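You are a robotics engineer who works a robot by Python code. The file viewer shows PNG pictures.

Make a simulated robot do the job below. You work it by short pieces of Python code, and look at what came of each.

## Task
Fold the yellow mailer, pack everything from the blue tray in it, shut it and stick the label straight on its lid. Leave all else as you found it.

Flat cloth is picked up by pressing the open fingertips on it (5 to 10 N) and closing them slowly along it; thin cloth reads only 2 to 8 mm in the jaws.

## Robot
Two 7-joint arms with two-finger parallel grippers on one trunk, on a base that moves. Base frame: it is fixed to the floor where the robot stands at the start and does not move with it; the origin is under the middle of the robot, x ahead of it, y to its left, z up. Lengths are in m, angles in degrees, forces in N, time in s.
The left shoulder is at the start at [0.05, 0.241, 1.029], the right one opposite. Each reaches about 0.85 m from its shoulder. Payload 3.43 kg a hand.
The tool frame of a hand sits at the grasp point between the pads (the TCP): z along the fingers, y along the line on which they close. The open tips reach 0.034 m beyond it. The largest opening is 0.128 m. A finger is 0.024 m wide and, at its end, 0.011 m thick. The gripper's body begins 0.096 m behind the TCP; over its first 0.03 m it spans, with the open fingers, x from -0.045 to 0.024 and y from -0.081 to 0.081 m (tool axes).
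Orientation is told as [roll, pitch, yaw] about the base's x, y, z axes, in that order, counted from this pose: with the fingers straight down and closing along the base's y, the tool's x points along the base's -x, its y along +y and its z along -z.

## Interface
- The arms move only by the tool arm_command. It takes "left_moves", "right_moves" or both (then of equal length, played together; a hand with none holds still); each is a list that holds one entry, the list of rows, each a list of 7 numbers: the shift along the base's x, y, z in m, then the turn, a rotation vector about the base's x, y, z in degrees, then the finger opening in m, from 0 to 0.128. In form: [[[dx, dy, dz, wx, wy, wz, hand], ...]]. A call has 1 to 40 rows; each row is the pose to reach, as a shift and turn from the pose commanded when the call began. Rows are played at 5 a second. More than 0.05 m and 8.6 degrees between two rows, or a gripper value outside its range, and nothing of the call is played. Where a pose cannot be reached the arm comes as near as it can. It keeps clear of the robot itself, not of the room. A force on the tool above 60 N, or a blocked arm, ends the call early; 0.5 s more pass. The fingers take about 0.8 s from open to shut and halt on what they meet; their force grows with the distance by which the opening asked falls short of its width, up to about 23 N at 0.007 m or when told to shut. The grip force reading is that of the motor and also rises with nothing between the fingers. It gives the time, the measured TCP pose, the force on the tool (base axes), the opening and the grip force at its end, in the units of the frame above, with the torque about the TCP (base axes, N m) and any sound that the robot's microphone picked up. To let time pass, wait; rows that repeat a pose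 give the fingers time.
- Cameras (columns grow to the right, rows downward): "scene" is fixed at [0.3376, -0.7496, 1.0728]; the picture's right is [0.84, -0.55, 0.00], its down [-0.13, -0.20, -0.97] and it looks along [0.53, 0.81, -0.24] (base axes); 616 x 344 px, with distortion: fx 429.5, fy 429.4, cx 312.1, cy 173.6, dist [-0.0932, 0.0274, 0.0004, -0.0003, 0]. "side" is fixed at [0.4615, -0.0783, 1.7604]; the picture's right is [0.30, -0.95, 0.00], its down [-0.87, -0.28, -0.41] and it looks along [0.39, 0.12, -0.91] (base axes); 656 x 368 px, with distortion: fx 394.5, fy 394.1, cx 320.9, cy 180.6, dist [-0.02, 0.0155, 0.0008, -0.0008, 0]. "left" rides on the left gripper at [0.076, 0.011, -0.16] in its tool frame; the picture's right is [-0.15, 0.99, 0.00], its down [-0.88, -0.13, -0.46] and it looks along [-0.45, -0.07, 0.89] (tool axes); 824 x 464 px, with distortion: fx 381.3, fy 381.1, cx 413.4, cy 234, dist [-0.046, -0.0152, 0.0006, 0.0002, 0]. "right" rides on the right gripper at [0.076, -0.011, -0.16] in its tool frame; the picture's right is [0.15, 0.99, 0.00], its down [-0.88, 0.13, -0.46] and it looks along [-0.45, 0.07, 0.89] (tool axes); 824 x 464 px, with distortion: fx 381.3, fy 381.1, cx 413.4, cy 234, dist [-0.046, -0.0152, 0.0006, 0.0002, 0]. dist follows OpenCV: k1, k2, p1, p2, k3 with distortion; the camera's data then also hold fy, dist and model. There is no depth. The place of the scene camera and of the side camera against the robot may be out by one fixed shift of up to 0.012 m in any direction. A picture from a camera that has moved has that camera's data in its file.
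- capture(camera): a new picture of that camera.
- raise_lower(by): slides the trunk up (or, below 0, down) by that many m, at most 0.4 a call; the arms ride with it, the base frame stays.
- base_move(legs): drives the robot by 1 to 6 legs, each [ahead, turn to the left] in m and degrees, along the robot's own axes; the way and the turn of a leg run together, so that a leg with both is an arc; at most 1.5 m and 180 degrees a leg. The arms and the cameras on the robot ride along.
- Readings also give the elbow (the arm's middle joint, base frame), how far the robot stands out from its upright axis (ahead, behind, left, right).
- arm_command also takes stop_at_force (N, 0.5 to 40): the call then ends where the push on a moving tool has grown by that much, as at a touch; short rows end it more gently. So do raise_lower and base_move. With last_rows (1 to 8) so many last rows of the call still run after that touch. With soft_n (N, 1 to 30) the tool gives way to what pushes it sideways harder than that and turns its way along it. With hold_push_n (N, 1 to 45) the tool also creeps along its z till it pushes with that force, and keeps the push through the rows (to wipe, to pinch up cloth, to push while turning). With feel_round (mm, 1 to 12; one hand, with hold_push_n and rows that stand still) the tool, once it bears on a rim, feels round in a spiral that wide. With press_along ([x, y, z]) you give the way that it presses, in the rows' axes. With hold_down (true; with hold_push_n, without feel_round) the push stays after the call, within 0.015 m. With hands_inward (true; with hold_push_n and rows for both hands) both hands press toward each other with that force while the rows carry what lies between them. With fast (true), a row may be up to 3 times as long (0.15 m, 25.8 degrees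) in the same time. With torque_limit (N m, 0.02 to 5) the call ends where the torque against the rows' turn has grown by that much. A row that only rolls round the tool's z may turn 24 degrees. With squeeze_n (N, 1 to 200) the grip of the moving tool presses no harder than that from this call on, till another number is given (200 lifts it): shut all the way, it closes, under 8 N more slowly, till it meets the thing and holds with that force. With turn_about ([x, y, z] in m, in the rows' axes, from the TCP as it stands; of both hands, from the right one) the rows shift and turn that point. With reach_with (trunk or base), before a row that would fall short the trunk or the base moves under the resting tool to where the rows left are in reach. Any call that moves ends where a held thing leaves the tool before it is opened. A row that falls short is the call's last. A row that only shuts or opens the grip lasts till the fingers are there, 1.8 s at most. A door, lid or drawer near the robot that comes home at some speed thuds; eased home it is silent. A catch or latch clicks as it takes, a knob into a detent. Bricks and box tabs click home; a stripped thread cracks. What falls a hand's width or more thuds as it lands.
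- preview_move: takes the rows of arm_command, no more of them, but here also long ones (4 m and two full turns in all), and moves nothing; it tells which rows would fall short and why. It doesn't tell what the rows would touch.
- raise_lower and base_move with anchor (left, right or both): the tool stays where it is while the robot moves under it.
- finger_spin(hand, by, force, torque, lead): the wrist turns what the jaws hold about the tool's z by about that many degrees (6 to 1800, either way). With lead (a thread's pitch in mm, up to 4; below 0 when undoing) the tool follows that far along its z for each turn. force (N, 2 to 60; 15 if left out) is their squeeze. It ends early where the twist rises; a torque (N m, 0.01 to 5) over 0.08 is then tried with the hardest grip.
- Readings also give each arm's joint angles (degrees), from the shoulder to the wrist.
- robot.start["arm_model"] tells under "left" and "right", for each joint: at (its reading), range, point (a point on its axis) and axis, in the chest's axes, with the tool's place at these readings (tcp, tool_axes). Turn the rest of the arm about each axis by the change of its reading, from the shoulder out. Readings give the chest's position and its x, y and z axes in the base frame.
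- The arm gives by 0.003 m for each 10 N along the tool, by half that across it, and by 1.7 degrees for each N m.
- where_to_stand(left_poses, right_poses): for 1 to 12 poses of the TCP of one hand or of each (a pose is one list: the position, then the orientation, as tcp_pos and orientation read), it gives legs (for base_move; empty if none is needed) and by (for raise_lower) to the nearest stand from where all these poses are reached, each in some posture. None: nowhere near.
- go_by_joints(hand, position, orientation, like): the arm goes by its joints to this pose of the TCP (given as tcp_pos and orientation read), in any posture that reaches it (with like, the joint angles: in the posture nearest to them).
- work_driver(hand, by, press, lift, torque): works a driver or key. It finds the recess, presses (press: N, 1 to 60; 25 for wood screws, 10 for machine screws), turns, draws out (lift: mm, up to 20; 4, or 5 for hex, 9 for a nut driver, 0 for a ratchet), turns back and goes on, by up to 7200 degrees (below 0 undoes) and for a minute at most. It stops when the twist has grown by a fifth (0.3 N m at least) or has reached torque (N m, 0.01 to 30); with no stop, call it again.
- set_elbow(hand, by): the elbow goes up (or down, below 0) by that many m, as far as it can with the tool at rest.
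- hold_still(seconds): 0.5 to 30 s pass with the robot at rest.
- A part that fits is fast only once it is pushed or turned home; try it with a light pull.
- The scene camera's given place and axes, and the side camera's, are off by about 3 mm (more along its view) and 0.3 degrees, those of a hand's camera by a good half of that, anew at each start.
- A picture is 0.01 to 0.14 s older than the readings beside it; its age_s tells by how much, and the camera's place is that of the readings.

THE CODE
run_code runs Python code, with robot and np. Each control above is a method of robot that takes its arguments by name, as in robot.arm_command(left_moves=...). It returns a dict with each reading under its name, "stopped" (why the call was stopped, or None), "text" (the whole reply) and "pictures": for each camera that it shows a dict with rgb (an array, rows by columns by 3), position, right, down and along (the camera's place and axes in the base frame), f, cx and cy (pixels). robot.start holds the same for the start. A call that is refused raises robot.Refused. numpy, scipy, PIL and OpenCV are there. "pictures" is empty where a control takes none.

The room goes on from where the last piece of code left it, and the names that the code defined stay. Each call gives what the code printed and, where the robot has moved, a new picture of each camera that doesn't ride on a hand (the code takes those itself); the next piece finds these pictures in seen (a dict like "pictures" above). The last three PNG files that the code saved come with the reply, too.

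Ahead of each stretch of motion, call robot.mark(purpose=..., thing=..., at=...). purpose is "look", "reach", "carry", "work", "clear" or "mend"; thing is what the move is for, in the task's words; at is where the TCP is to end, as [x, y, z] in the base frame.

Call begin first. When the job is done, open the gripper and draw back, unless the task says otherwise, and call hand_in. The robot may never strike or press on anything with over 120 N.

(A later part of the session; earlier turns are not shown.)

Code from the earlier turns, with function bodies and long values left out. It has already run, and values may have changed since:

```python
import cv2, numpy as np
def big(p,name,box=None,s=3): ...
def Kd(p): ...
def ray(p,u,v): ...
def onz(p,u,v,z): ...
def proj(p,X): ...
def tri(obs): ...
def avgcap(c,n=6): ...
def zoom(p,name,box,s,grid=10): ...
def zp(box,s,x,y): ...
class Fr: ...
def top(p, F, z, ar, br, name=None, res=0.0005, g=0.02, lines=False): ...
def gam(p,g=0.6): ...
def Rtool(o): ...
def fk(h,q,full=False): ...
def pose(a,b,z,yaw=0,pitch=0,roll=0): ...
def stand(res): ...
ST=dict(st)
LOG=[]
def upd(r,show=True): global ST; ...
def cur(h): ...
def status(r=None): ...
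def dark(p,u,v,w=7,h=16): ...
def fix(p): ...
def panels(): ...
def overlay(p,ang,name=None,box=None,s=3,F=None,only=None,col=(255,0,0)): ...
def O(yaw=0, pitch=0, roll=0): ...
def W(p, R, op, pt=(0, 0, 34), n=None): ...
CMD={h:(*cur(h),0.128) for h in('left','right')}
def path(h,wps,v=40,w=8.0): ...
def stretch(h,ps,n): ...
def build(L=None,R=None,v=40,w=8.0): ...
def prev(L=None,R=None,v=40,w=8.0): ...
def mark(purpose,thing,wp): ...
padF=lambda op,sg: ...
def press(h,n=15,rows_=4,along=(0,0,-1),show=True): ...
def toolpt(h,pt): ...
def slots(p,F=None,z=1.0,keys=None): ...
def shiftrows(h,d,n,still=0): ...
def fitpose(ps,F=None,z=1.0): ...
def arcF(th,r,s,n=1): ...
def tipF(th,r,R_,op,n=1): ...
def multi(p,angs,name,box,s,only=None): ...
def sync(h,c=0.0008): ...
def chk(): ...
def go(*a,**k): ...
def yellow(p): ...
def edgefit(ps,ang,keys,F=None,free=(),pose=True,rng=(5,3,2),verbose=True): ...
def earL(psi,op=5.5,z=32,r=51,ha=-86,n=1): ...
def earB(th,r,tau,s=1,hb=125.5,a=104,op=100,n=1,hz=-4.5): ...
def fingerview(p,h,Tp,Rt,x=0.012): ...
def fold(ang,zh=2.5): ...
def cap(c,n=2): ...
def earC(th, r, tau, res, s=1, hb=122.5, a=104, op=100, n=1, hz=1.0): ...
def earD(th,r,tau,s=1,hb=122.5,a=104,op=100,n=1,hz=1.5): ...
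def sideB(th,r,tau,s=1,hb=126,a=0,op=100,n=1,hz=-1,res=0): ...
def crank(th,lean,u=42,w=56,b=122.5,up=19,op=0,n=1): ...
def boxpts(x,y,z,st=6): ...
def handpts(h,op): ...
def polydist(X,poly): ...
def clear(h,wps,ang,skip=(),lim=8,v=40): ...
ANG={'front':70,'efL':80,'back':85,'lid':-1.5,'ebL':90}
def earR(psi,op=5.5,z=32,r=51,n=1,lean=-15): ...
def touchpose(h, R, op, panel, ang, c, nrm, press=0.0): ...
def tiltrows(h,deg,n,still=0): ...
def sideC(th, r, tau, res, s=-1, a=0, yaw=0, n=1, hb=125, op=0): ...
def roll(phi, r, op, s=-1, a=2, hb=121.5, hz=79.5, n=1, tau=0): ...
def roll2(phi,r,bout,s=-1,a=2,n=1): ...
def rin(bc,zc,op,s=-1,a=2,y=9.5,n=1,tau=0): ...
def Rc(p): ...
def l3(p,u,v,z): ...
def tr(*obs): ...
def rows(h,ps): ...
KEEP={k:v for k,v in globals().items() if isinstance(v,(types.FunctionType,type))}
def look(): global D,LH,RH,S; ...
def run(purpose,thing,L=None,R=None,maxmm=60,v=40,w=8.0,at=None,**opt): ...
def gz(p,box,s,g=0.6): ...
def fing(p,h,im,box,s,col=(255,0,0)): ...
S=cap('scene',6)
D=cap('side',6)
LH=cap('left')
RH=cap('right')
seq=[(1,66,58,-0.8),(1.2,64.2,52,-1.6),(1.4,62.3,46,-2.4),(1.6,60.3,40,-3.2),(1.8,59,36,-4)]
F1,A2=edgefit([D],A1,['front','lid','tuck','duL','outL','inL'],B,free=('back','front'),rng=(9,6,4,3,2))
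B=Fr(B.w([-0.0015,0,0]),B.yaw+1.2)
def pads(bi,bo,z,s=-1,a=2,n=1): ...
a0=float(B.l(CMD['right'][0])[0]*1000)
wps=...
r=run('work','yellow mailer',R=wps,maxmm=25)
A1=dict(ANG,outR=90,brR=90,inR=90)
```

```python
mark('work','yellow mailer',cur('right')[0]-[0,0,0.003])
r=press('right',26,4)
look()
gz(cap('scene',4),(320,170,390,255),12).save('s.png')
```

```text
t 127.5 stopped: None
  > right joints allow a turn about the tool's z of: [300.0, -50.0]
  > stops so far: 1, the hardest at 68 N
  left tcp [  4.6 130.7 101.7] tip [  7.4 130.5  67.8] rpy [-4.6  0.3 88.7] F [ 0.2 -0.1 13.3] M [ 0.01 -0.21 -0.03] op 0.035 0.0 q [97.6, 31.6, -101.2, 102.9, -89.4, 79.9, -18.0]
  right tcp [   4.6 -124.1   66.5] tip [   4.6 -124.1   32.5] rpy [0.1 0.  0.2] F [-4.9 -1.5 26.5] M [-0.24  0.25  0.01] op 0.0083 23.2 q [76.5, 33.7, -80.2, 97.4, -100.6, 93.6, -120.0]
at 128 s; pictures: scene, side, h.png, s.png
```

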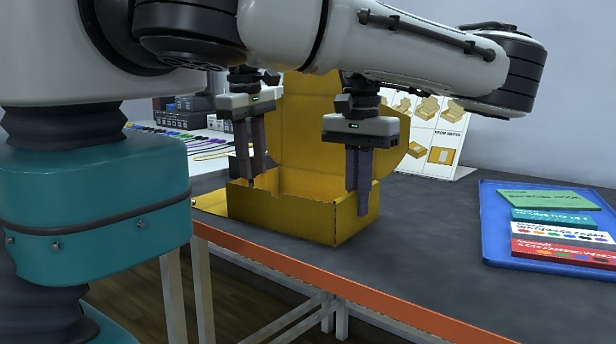

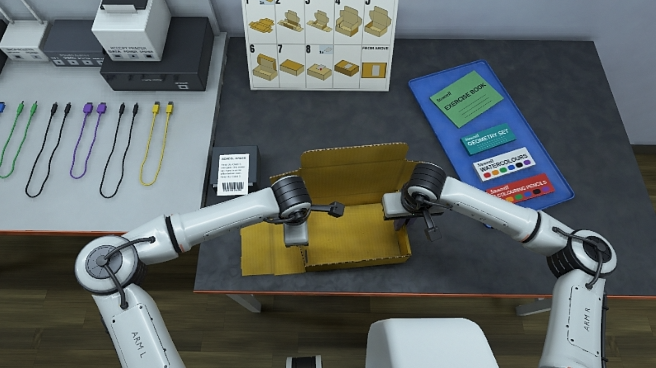

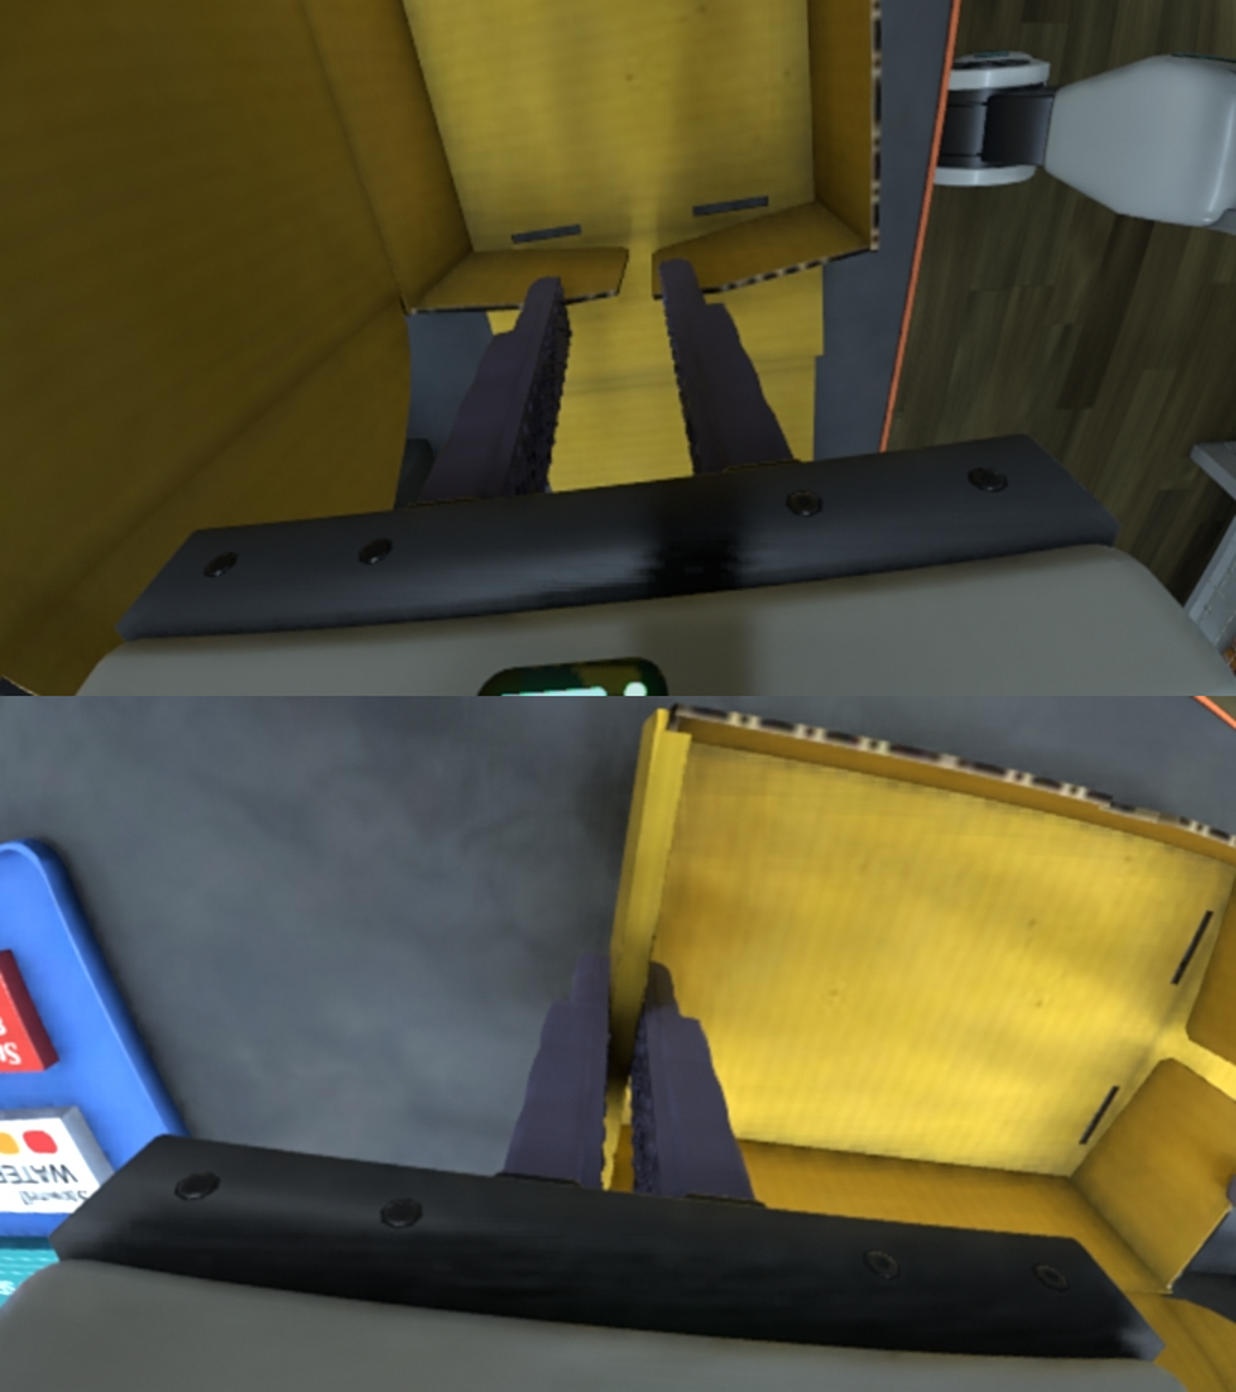

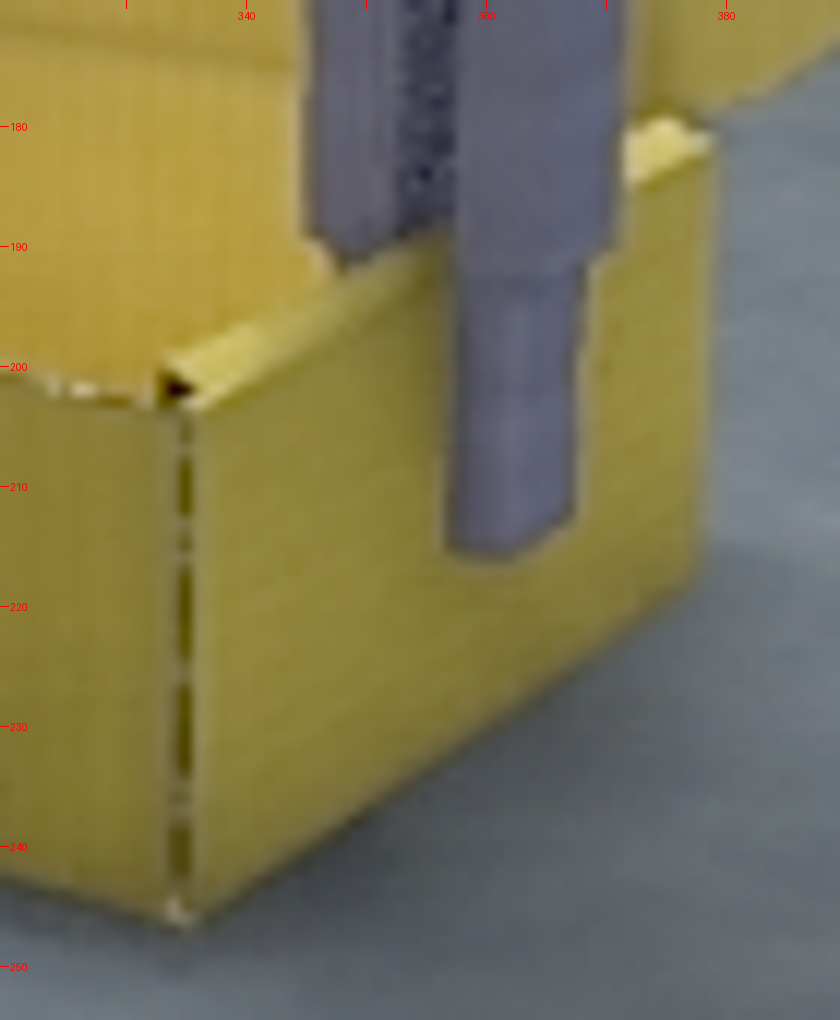

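```python
print([l for l in LOG[-1].split('\n') if not l.startswith(('left_','right_'))])
sync('right',0.0005)
mark('work','yellow mailer',cur('right')[0]-[0,0,0.014])
r=upd(robot.arm_command(right_moves=shiftrows('right',(0,0,-10),4),squeeze_n=10)); sync('right',0.0005)
look()
gz(cap('scene',4),(320,170,390,255),12).save('s.png')
```

```text
['time: 127.5', "right joints allow a turn about the tool's z of: [300.0, -50.0]", 'trunk travel left (down, up): [-0.296, 0.105]', 'robot x, y, heading: [0.3272, -0.2123, 20.9]', 'stands out: [0.515, 0.28, 0.449, 0.461]', 'chest position: [0.3239, -0.2116, 1.1267]', 'chest axes: [[0.9354, 0.3535, 0.0035], [-0.3535, 0.9354, -0.0003], [-0.0034, -0.001, 1.0]]', 'stops so far: 1, the hardest at 68 N']
t 128.7 stopped: None
  > right joints allow a turn about the tool's z of: [300.0, -50.0]
  > stops so far: 1, the hardest at 68 N
  left tcp [  4.2 130.8 100.8] tip [  6.8 130.5  66.9] rpy [-4.4  0.3 88.7] F [-0.6  0.5 13.3] M [-0.   -0.14 -0.05] op 0.0354 0.0 q [97.7, 31.6, -101.1, 102.9, -89.1, 80.1, -18.1]
  right tcp [   6.8 -123.3   49.7] tip [   7.  -123.4   15.7] rpy [-0.1 -0.4  0.2] F [-3.  -0.1 12.8] M [-0.09  0.01 -0.07] op 0.009 10.9 q [75.3, 33.5, -81.2, 96.9, -102.3, 92.0, -120.2]
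at 129 s; pictures: scene, side, h.png, s.png
```

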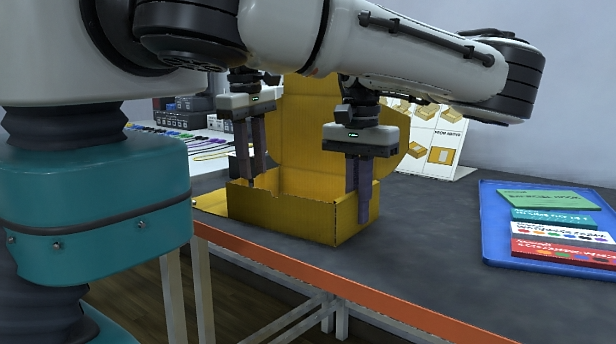

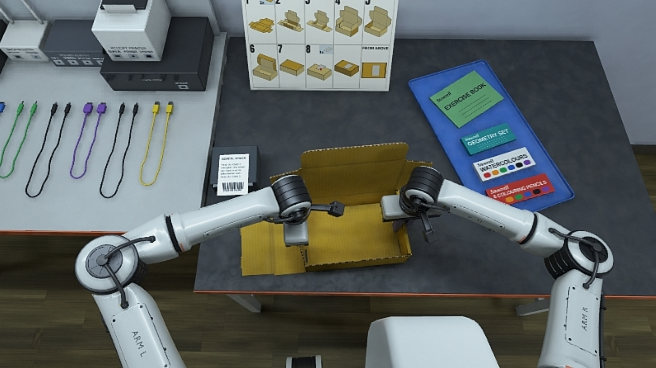

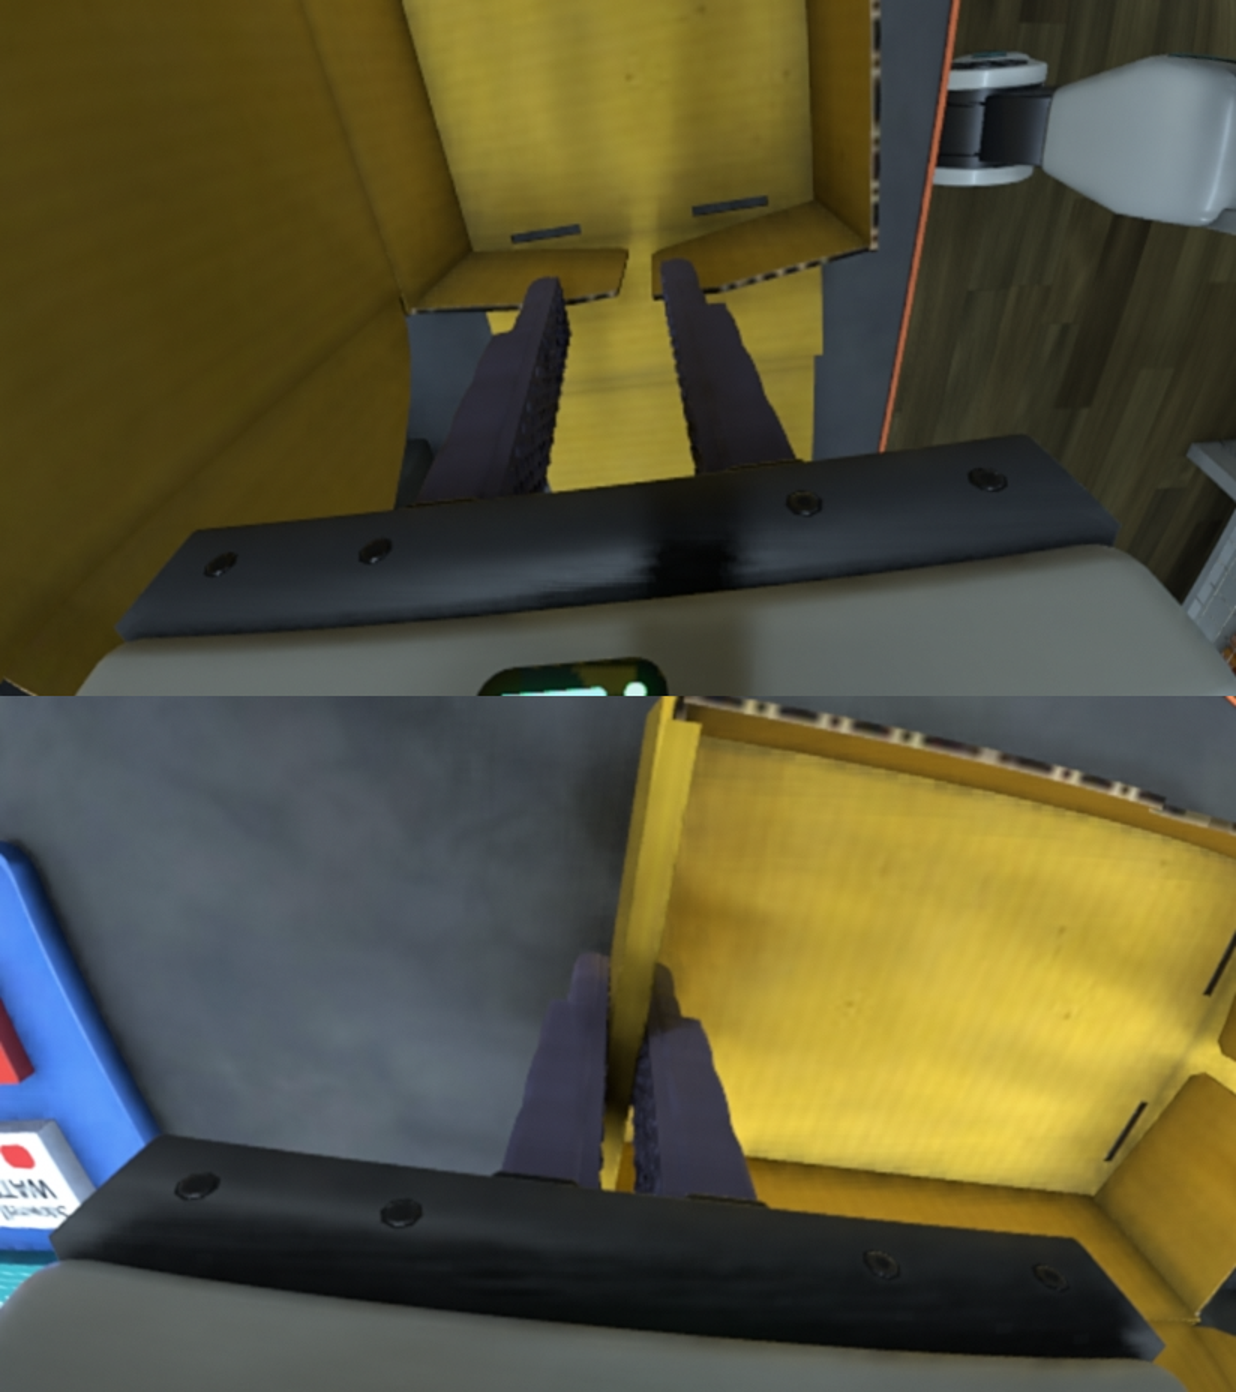

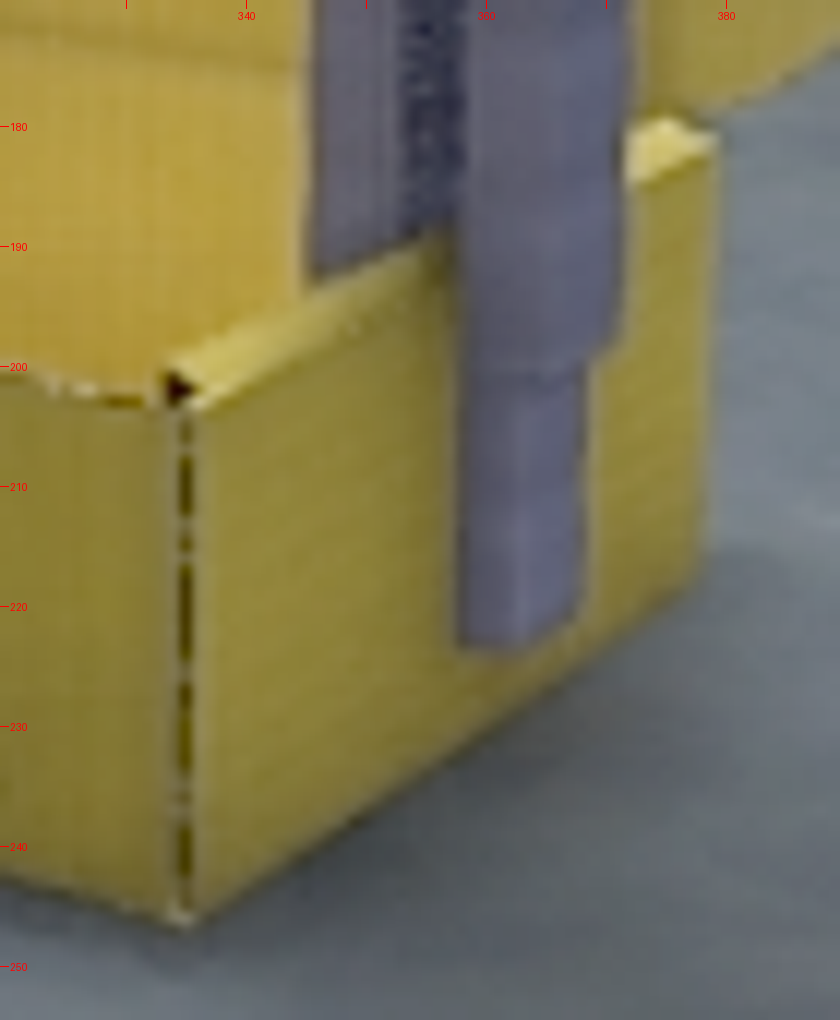

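```python
from scipy.spatial import cKDTree
def handw(h,p,R,op):
    return np.vstack([B.l(p)*1000+X@(B.R.T@R).T for X in handpts(h,op).values()])
def gap(wl,wr=None):
    pr,Rr=cur('right') if wr is None else (wr['p'],wr['R'])
    return cKDTree(handw('right',pr,Rr,0.009)).query(handw('left',wl['p'],wl['R'],wl['op']))[0].min()
KEEP.update(handw=handw,gap=gap)
sync('left',0.00055)
print((B.l(CMD['left'][0])*1000).round(1))
for a_,pt_,ro in [(-58,-22,-30),(-58,-25,-25),(-58,-20,-35),(-55,-28,-28),(-58,-15,-40)]:
    Rr=O(90,pt_,ro); w1=W((a_,-119.5,81),Rr,0,pt=(-3,9,34))
    wps=[W((5,128,98),O(90,-4),30),W((-35,10,125),O(90,pt_*.7,ro*.7),0),W((a_,-115,100),Rr,0,pt=(-3,9,34)),w1,W((a_,-119.5,65),Rr,0,pt=(-3,9,34))]
    print(a_,pt_,ro,'gap',gap(w1).round(0),end=' '); prev(L=wps)
gz(cap('side',8),(375,190,425,270),14).save('d.png')
```

```text
[  4.6 130.5  93.5]
-58 -22 -30 gap 10.0 10 rows: every row is in reach
-58 -25 -25 gap 15.0 11 rows: every row is in reach
-58 -20 -35 gap 9.0 11 rows: every row is in reach
-55 -28 -28 gap 20.0 11 rows: every row is in reach
-58 -15 -40 gap 10.0 11 rows: every row is in reach
at 129 s; pictures: scene, side, d.png
```

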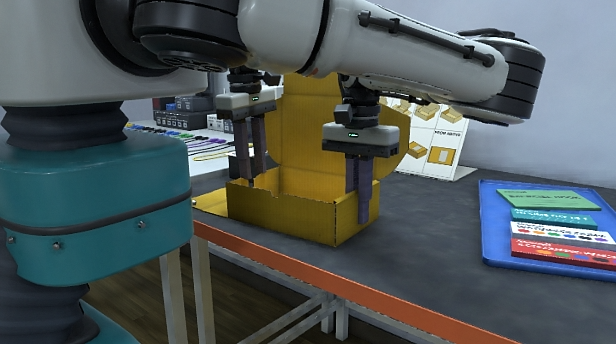

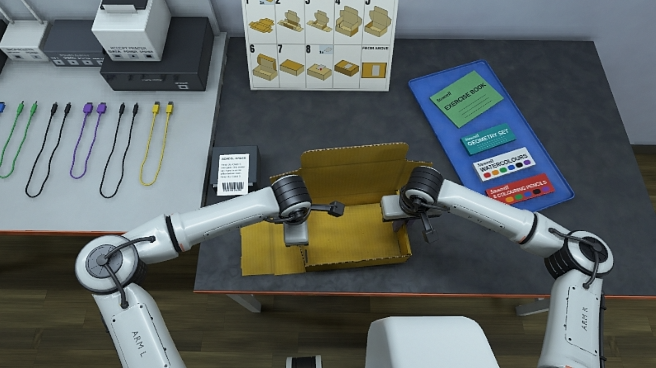

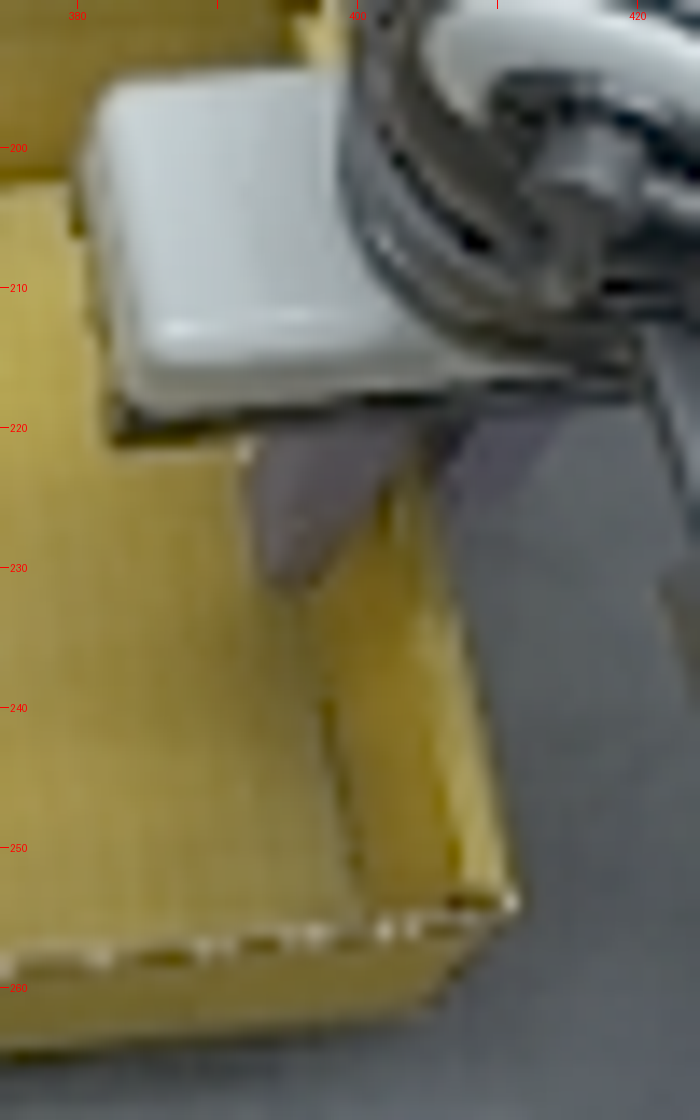

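```python
RT=O(90,-28,-28); PT=(-3,9,34)
wps=[W((6,130,88),O(90,-4),36,n=1),W((0,110,110),O(90,-8,-5),28),W((-35,0,118),O(90,-20,-20),0),W((-58,-95,108),RT,0,pt=PT),W((-58,-117,97),RT,0,pt=PT,n=1)]
A1=dict(ANG,outR=90,brR=60,inR=120); ANG.update(A1)
clear('left',wps,A1,lim=6)
print(min(gap(dict(p=q[0],R=q[1],op=q[2])) for q in path('left',wps)))
r=run('reach','yellow mailer',L=wps,maxmm=300)
look()
im=gz(LH,(200,0,620,260),3); im.save('l.png')
gz(cap('scene',4),(300,150,390,255),10).save('s.png')
```

```text
19.96045228718253
9 rows
t 131.7 stopped: None
  > left joints allow a turn about the tool's z of: [170.0, -180.0]
  > stops so far: 1, the hardest at 68 N
  left tcp [ -68.2 -102.7  128.4] tip [ -52.5 -116.7  101.7] rpy [-27.4  27.7  90. ] F [-0.3  0.9 -1.2] M [ 0.02 -0.04  0.  ] op 0.0 18.0 q [93.4, 6.6, -98.7, 115.9, -128.5, 70.3, 37.9]
  right tcp [   5.7 -123.2   49.3] tip [   5.8 -123.2   15.3] rpy [-0.1 -0.2  0.3] F [-3.1 -1.1 11.6] M [-0.07  0.13 -0.01] op 0.0086 10.4 q [75.1, 33.5, -81.2, 96.8, -102.3, 91.9, -120.4]
at 132 s; pictures: scene, side, h.png, l.png, s.png
```

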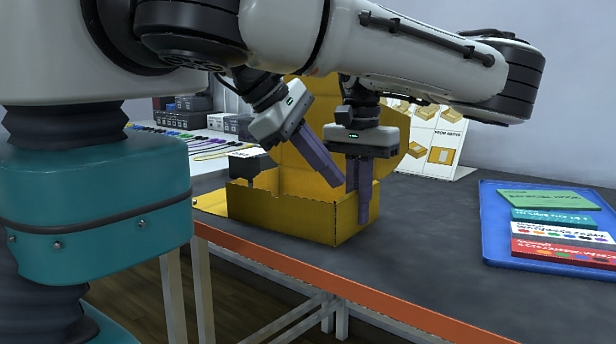

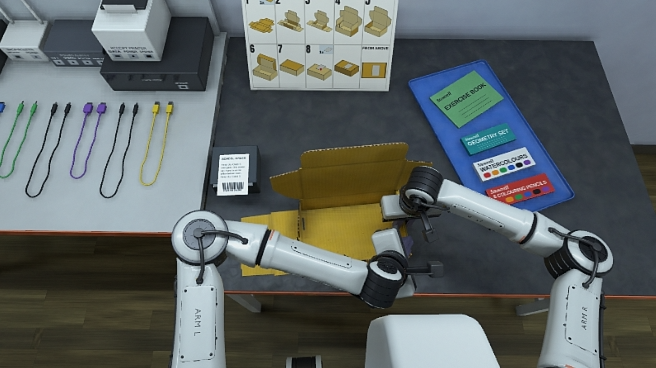

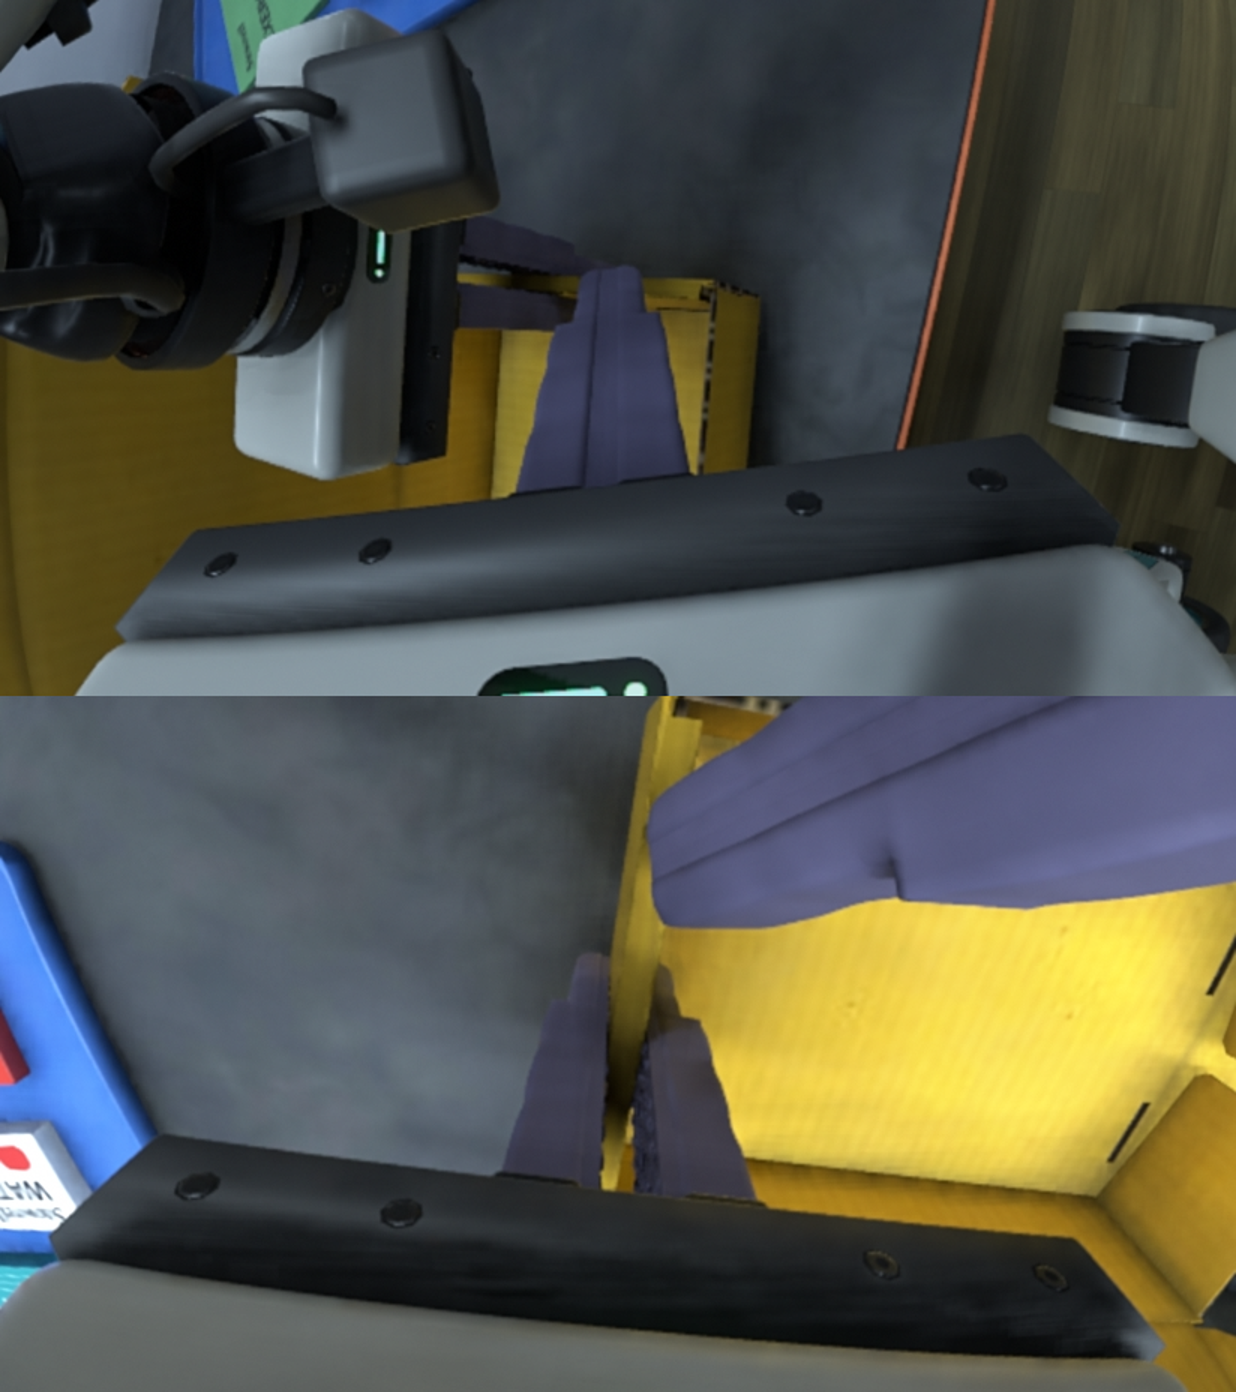

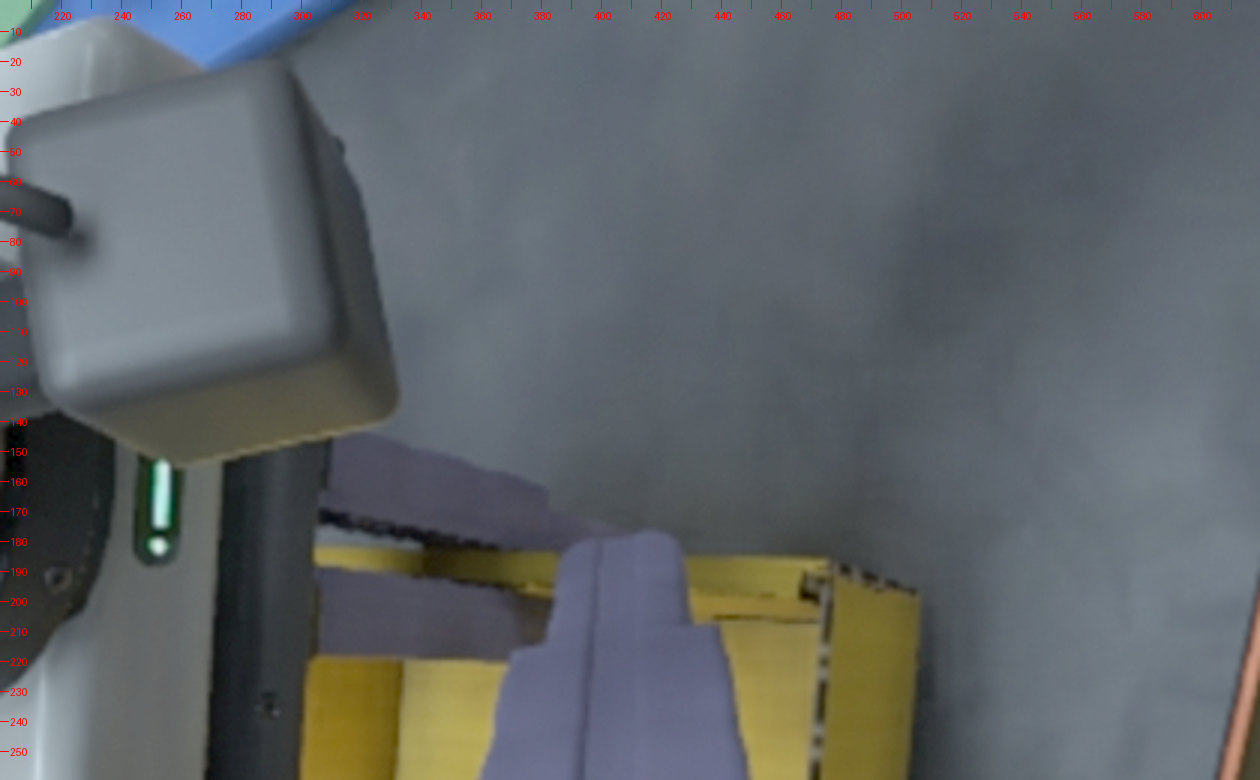

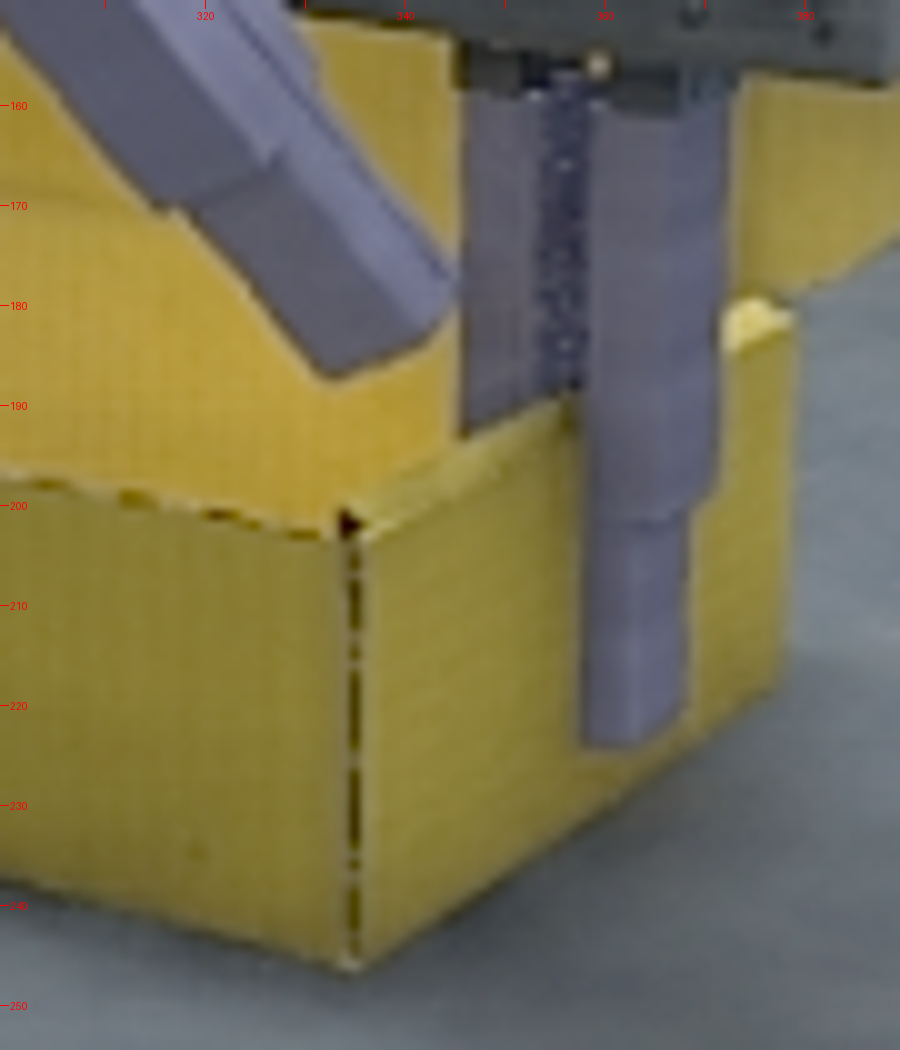

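```python
print('ridge',l3(LH,450,197.5,81),'outer top',l3(LH,450,185,77),'slot',l3(LH,450,205.7,3),'foot',l3(LH,465,206.5,3))
print('PT now',toolpt('left',PT))
gz(cap('left',6),(410,170,520,230),11).save('l0.png')
r=run('work','yellow mailer',L=[W((-58,-119.5,83),RT,0,pt=PT,n=1)],maxmm=25)
r=upd(robot.arm_command(left_moves=[[[0,0,0,0,0,0,0.0]]*5],hold_push_n=28,press_along=[float(x) for x in B.R@np.array([0.05,-0.1,-1])/np.linalg.norm([0.05,0.1,1])])); sync('left',0.0005)
print(toolpt('left',PT))
look()
gz(cap('left',6),(410,170,520,230),11).save('l.png')
gz(cap('scene',4),(300,150,390,255),10).save('s.png')
```

```text
ridge [ -66.6 -121.1   81. ] outer top [ -64.2 -128.7   77. ] slot [ -34.1 -119.3    3. ] foot [ -46.8 -119.5    3. ]
PT now [ -60.5 -115.9   96.6]
1 rows
t 132.2 stopped: None
  > left joints allow a turn about the tool's z of: [160.0, -180.0]
  > stops so far: 1, the hardest at 68 N
  left tcp [ -67.  -106.2  116.4] tip [ -51.3 -120.2   89.7] rpy [-27.4  27.7  90. ] F [-0.1 -0.5  0.3] M [-0.   -0.01 -0.02] op 0.0 18.7 q [91.9, 6.0, -100.0, 114.9, -130.4, 69.7, 38.3]
  right tcp [   5.7 -123.2   49.3] tip [   5.8 -123.2   15.3] rpy [-0.1 -0.2  0.3] F [-1.5  0.3 12.5] M [-0.1   0.07  0.05] op 0.0086 10.3 q [75.1, 33.5, -81.2, 96.8, -102.3, 91.9, -120.3]
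t 133.3 stopped: None
  > left joints allow a turn about the tool's z of: [140.0, -180.0]
  > stops so far: 1, the hardest at 68 N
  left tcp [ -66.2 -108.1  106.4] tip [ -50.3 -122.6   80.1] rpy [-28.1  28.7  89.6] F [-3.9  5.9 24.1] M [-0.19 -0.08  0.01] op 0.0 18.3 q [90.3, 5.9, -101.1, 114.7, -133.6, 69.0, 39.2]
  right tcp [   5.7 -123.6   48.8] tip [   5.8 -123.5   14.8] rpy [ 0.1 -0.2  0.3] F [ 1.1 -2.4  7.8] M [0.2  0.23 0.  ] op 0.0087 10.7 q [74.9, 33.8, -81.2, 96.7, -102.3, 91.5, -120.8]
[ -58.3 -122.    74.9]
at 133 s; pictures: scene, side, h.png, l.png, s.png
```

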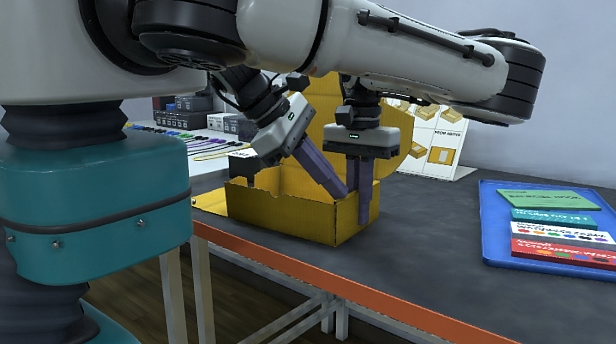

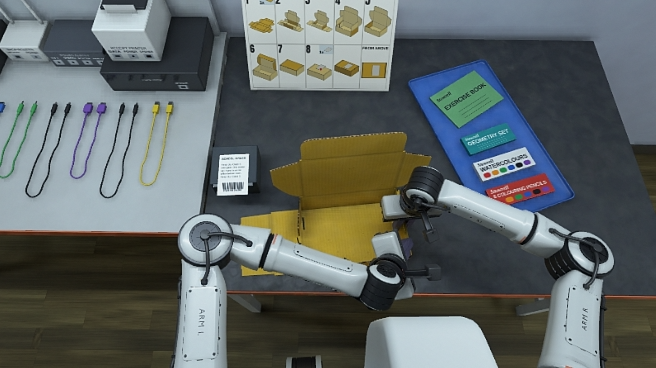

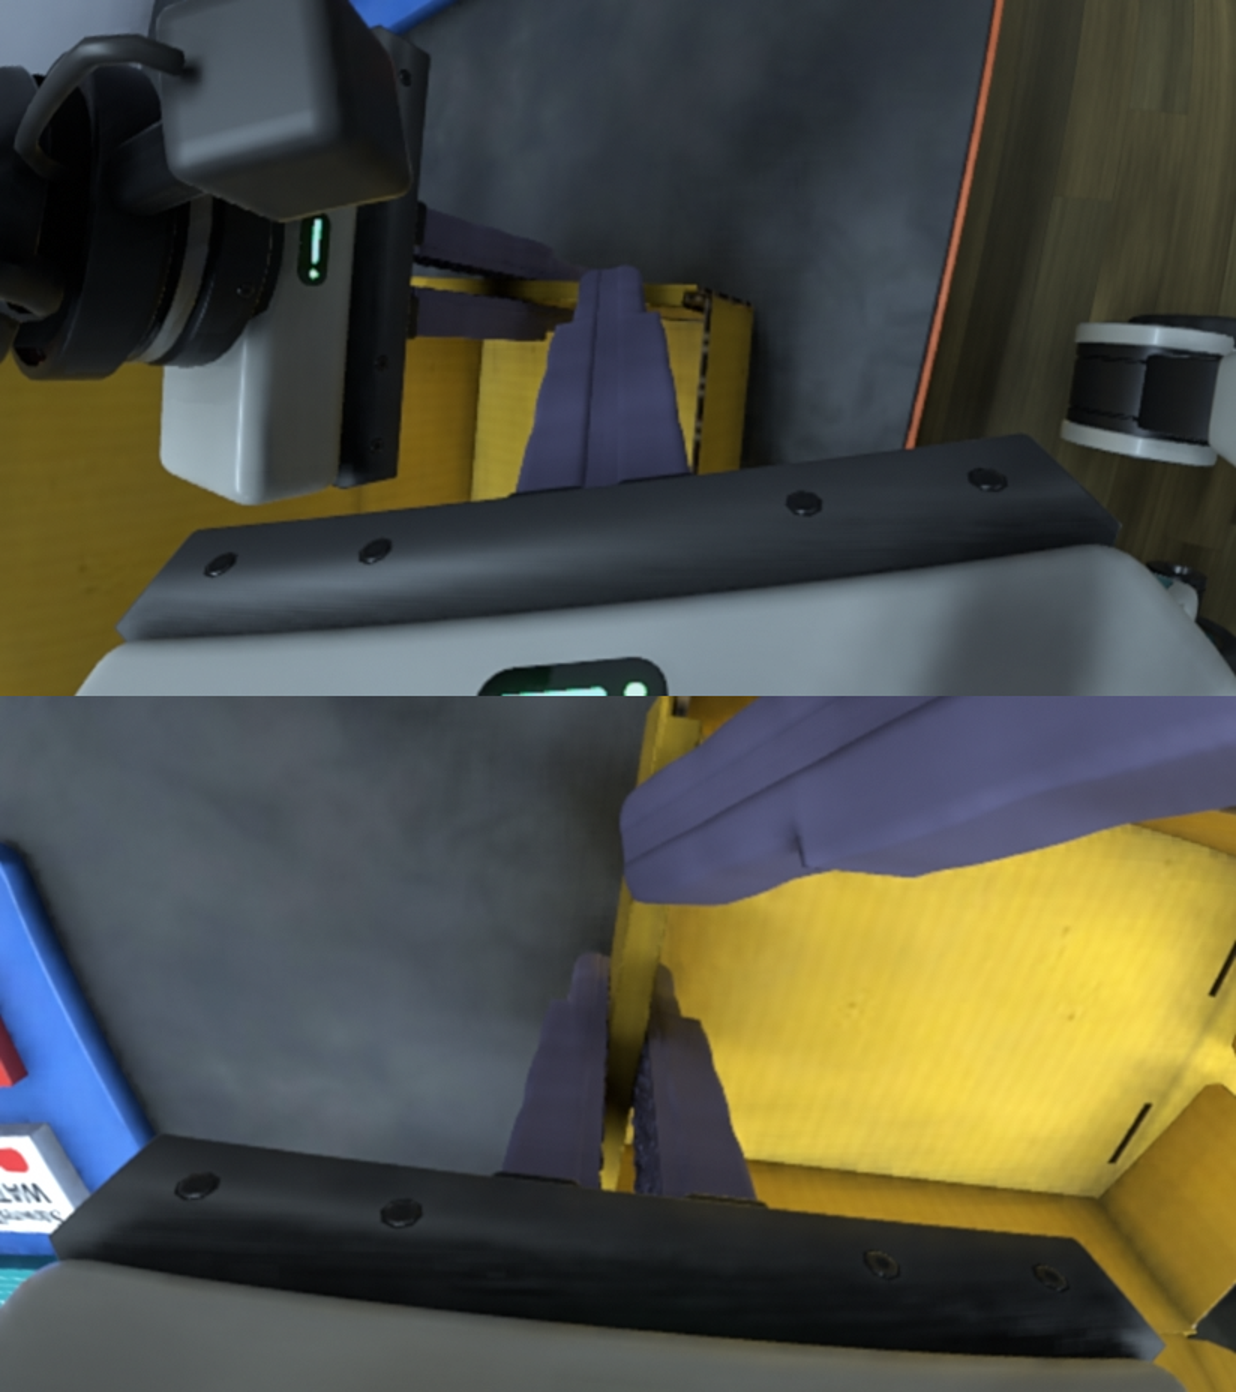

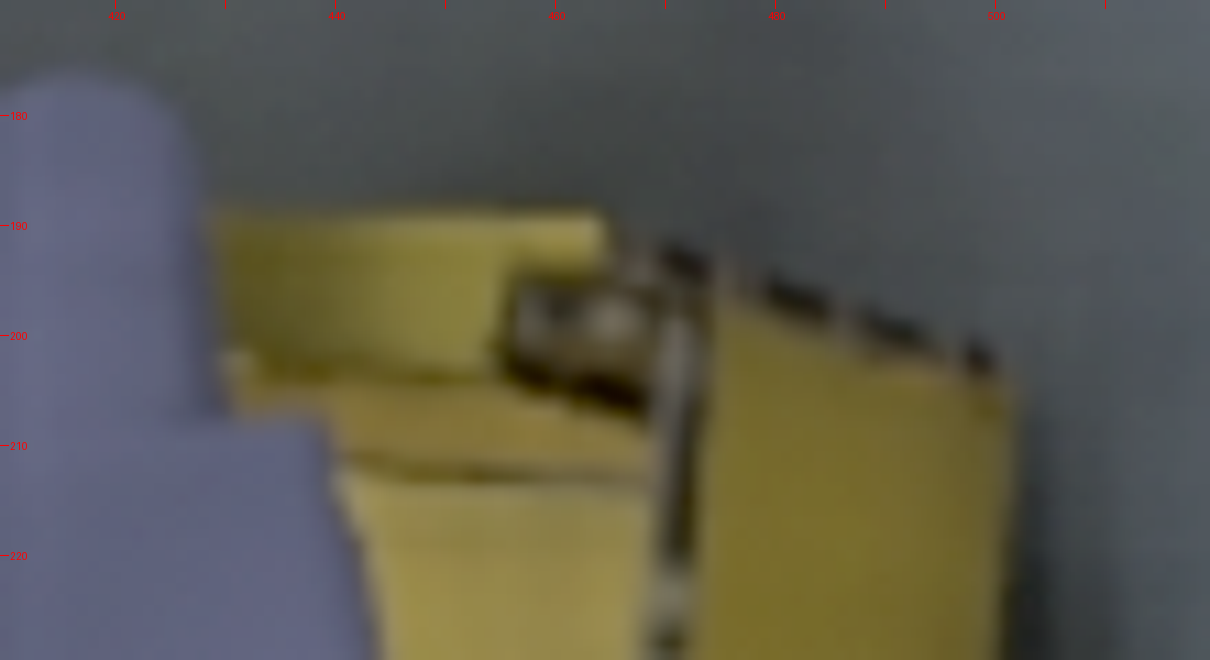

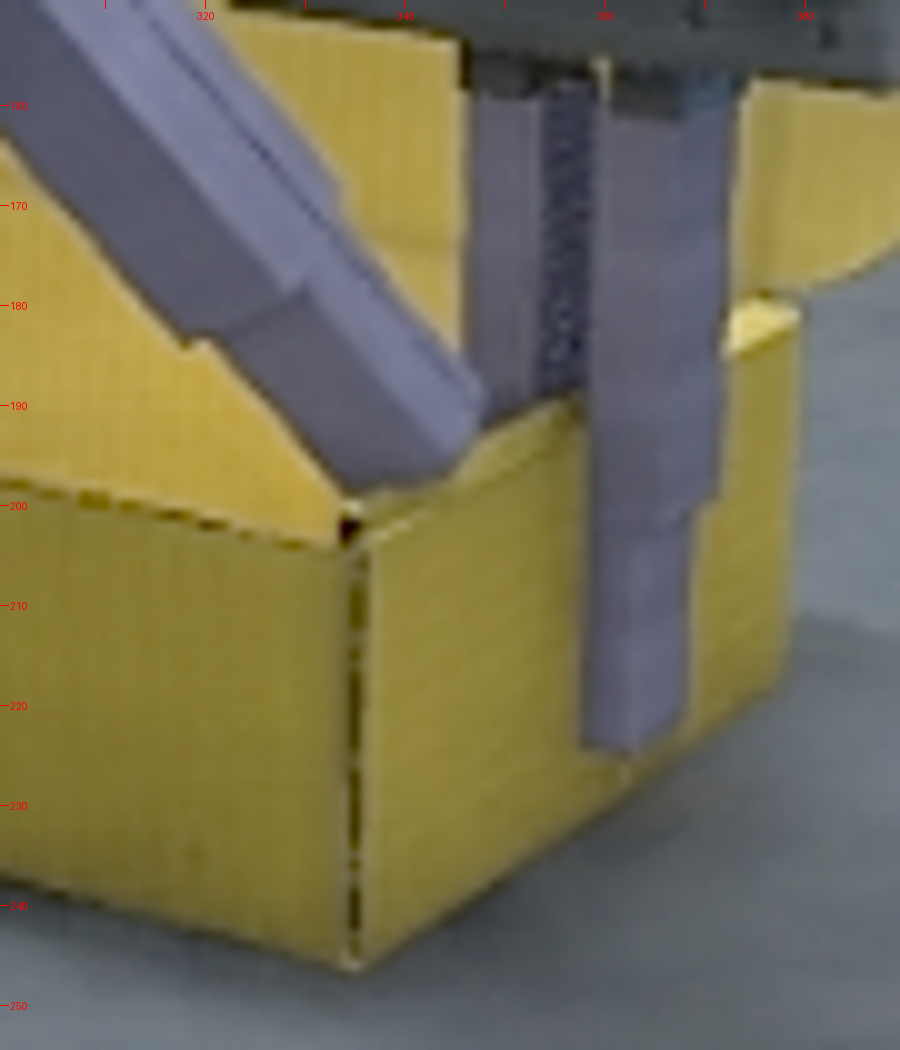

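```python
S=cap('scene',8)
for nm,X in dict(outtop=(-82,-127.9,76),outbot=(-82,-127.9,1.5),lvl=(-79,-118.9,77.5),hi=(-79,-119.5,81),rear_out=(82,-127.9,76),rear_lvl=(79,-118.9,77.5),rear_hi=(79,-119.5,81)).items(): print(nm,proj(S,B.w(np.array(X)/1000)).round(1))
gz(S,(325,190,350,212),40).save('s.png')
gz(S,(365,170,390,192),40).save('s2.png')
print([ (i,[l for l in t.split('\n') if 'click' in l or 'sound' in l or 'hear' in l]) for i,t in enumerate(LOG) if t and ('click' in t or 'sound' in t or 'hear' in t)])
print(sorted(ST.keys()))
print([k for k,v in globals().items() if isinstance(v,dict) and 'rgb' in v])
```

```text
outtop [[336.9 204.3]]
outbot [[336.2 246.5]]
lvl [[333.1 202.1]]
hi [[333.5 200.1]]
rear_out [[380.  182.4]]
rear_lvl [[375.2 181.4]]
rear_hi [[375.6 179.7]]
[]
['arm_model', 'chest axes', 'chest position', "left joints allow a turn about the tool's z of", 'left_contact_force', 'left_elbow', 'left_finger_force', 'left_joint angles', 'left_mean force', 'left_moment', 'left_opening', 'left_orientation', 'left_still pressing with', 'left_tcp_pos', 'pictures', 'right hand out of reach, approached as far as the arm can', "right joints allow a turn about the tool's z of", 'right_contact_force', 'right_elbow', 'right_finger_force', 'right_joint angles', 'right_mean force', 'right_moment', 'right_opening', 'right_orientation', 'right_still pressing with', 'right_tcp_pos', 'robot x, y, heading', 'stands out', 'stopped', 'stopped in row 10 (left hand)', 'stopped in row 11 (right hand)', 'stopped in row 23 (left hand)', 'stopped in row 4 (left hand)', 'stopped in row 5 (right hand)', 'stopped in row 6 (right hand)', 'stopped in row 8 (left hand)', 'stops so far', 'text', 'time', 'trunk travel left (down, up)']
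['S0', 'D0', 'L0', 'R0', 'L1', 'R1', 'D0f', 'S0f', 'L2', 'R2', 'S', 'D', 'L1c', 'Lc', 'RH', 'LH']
at 133 s; pictures: s.png, s2.png
```

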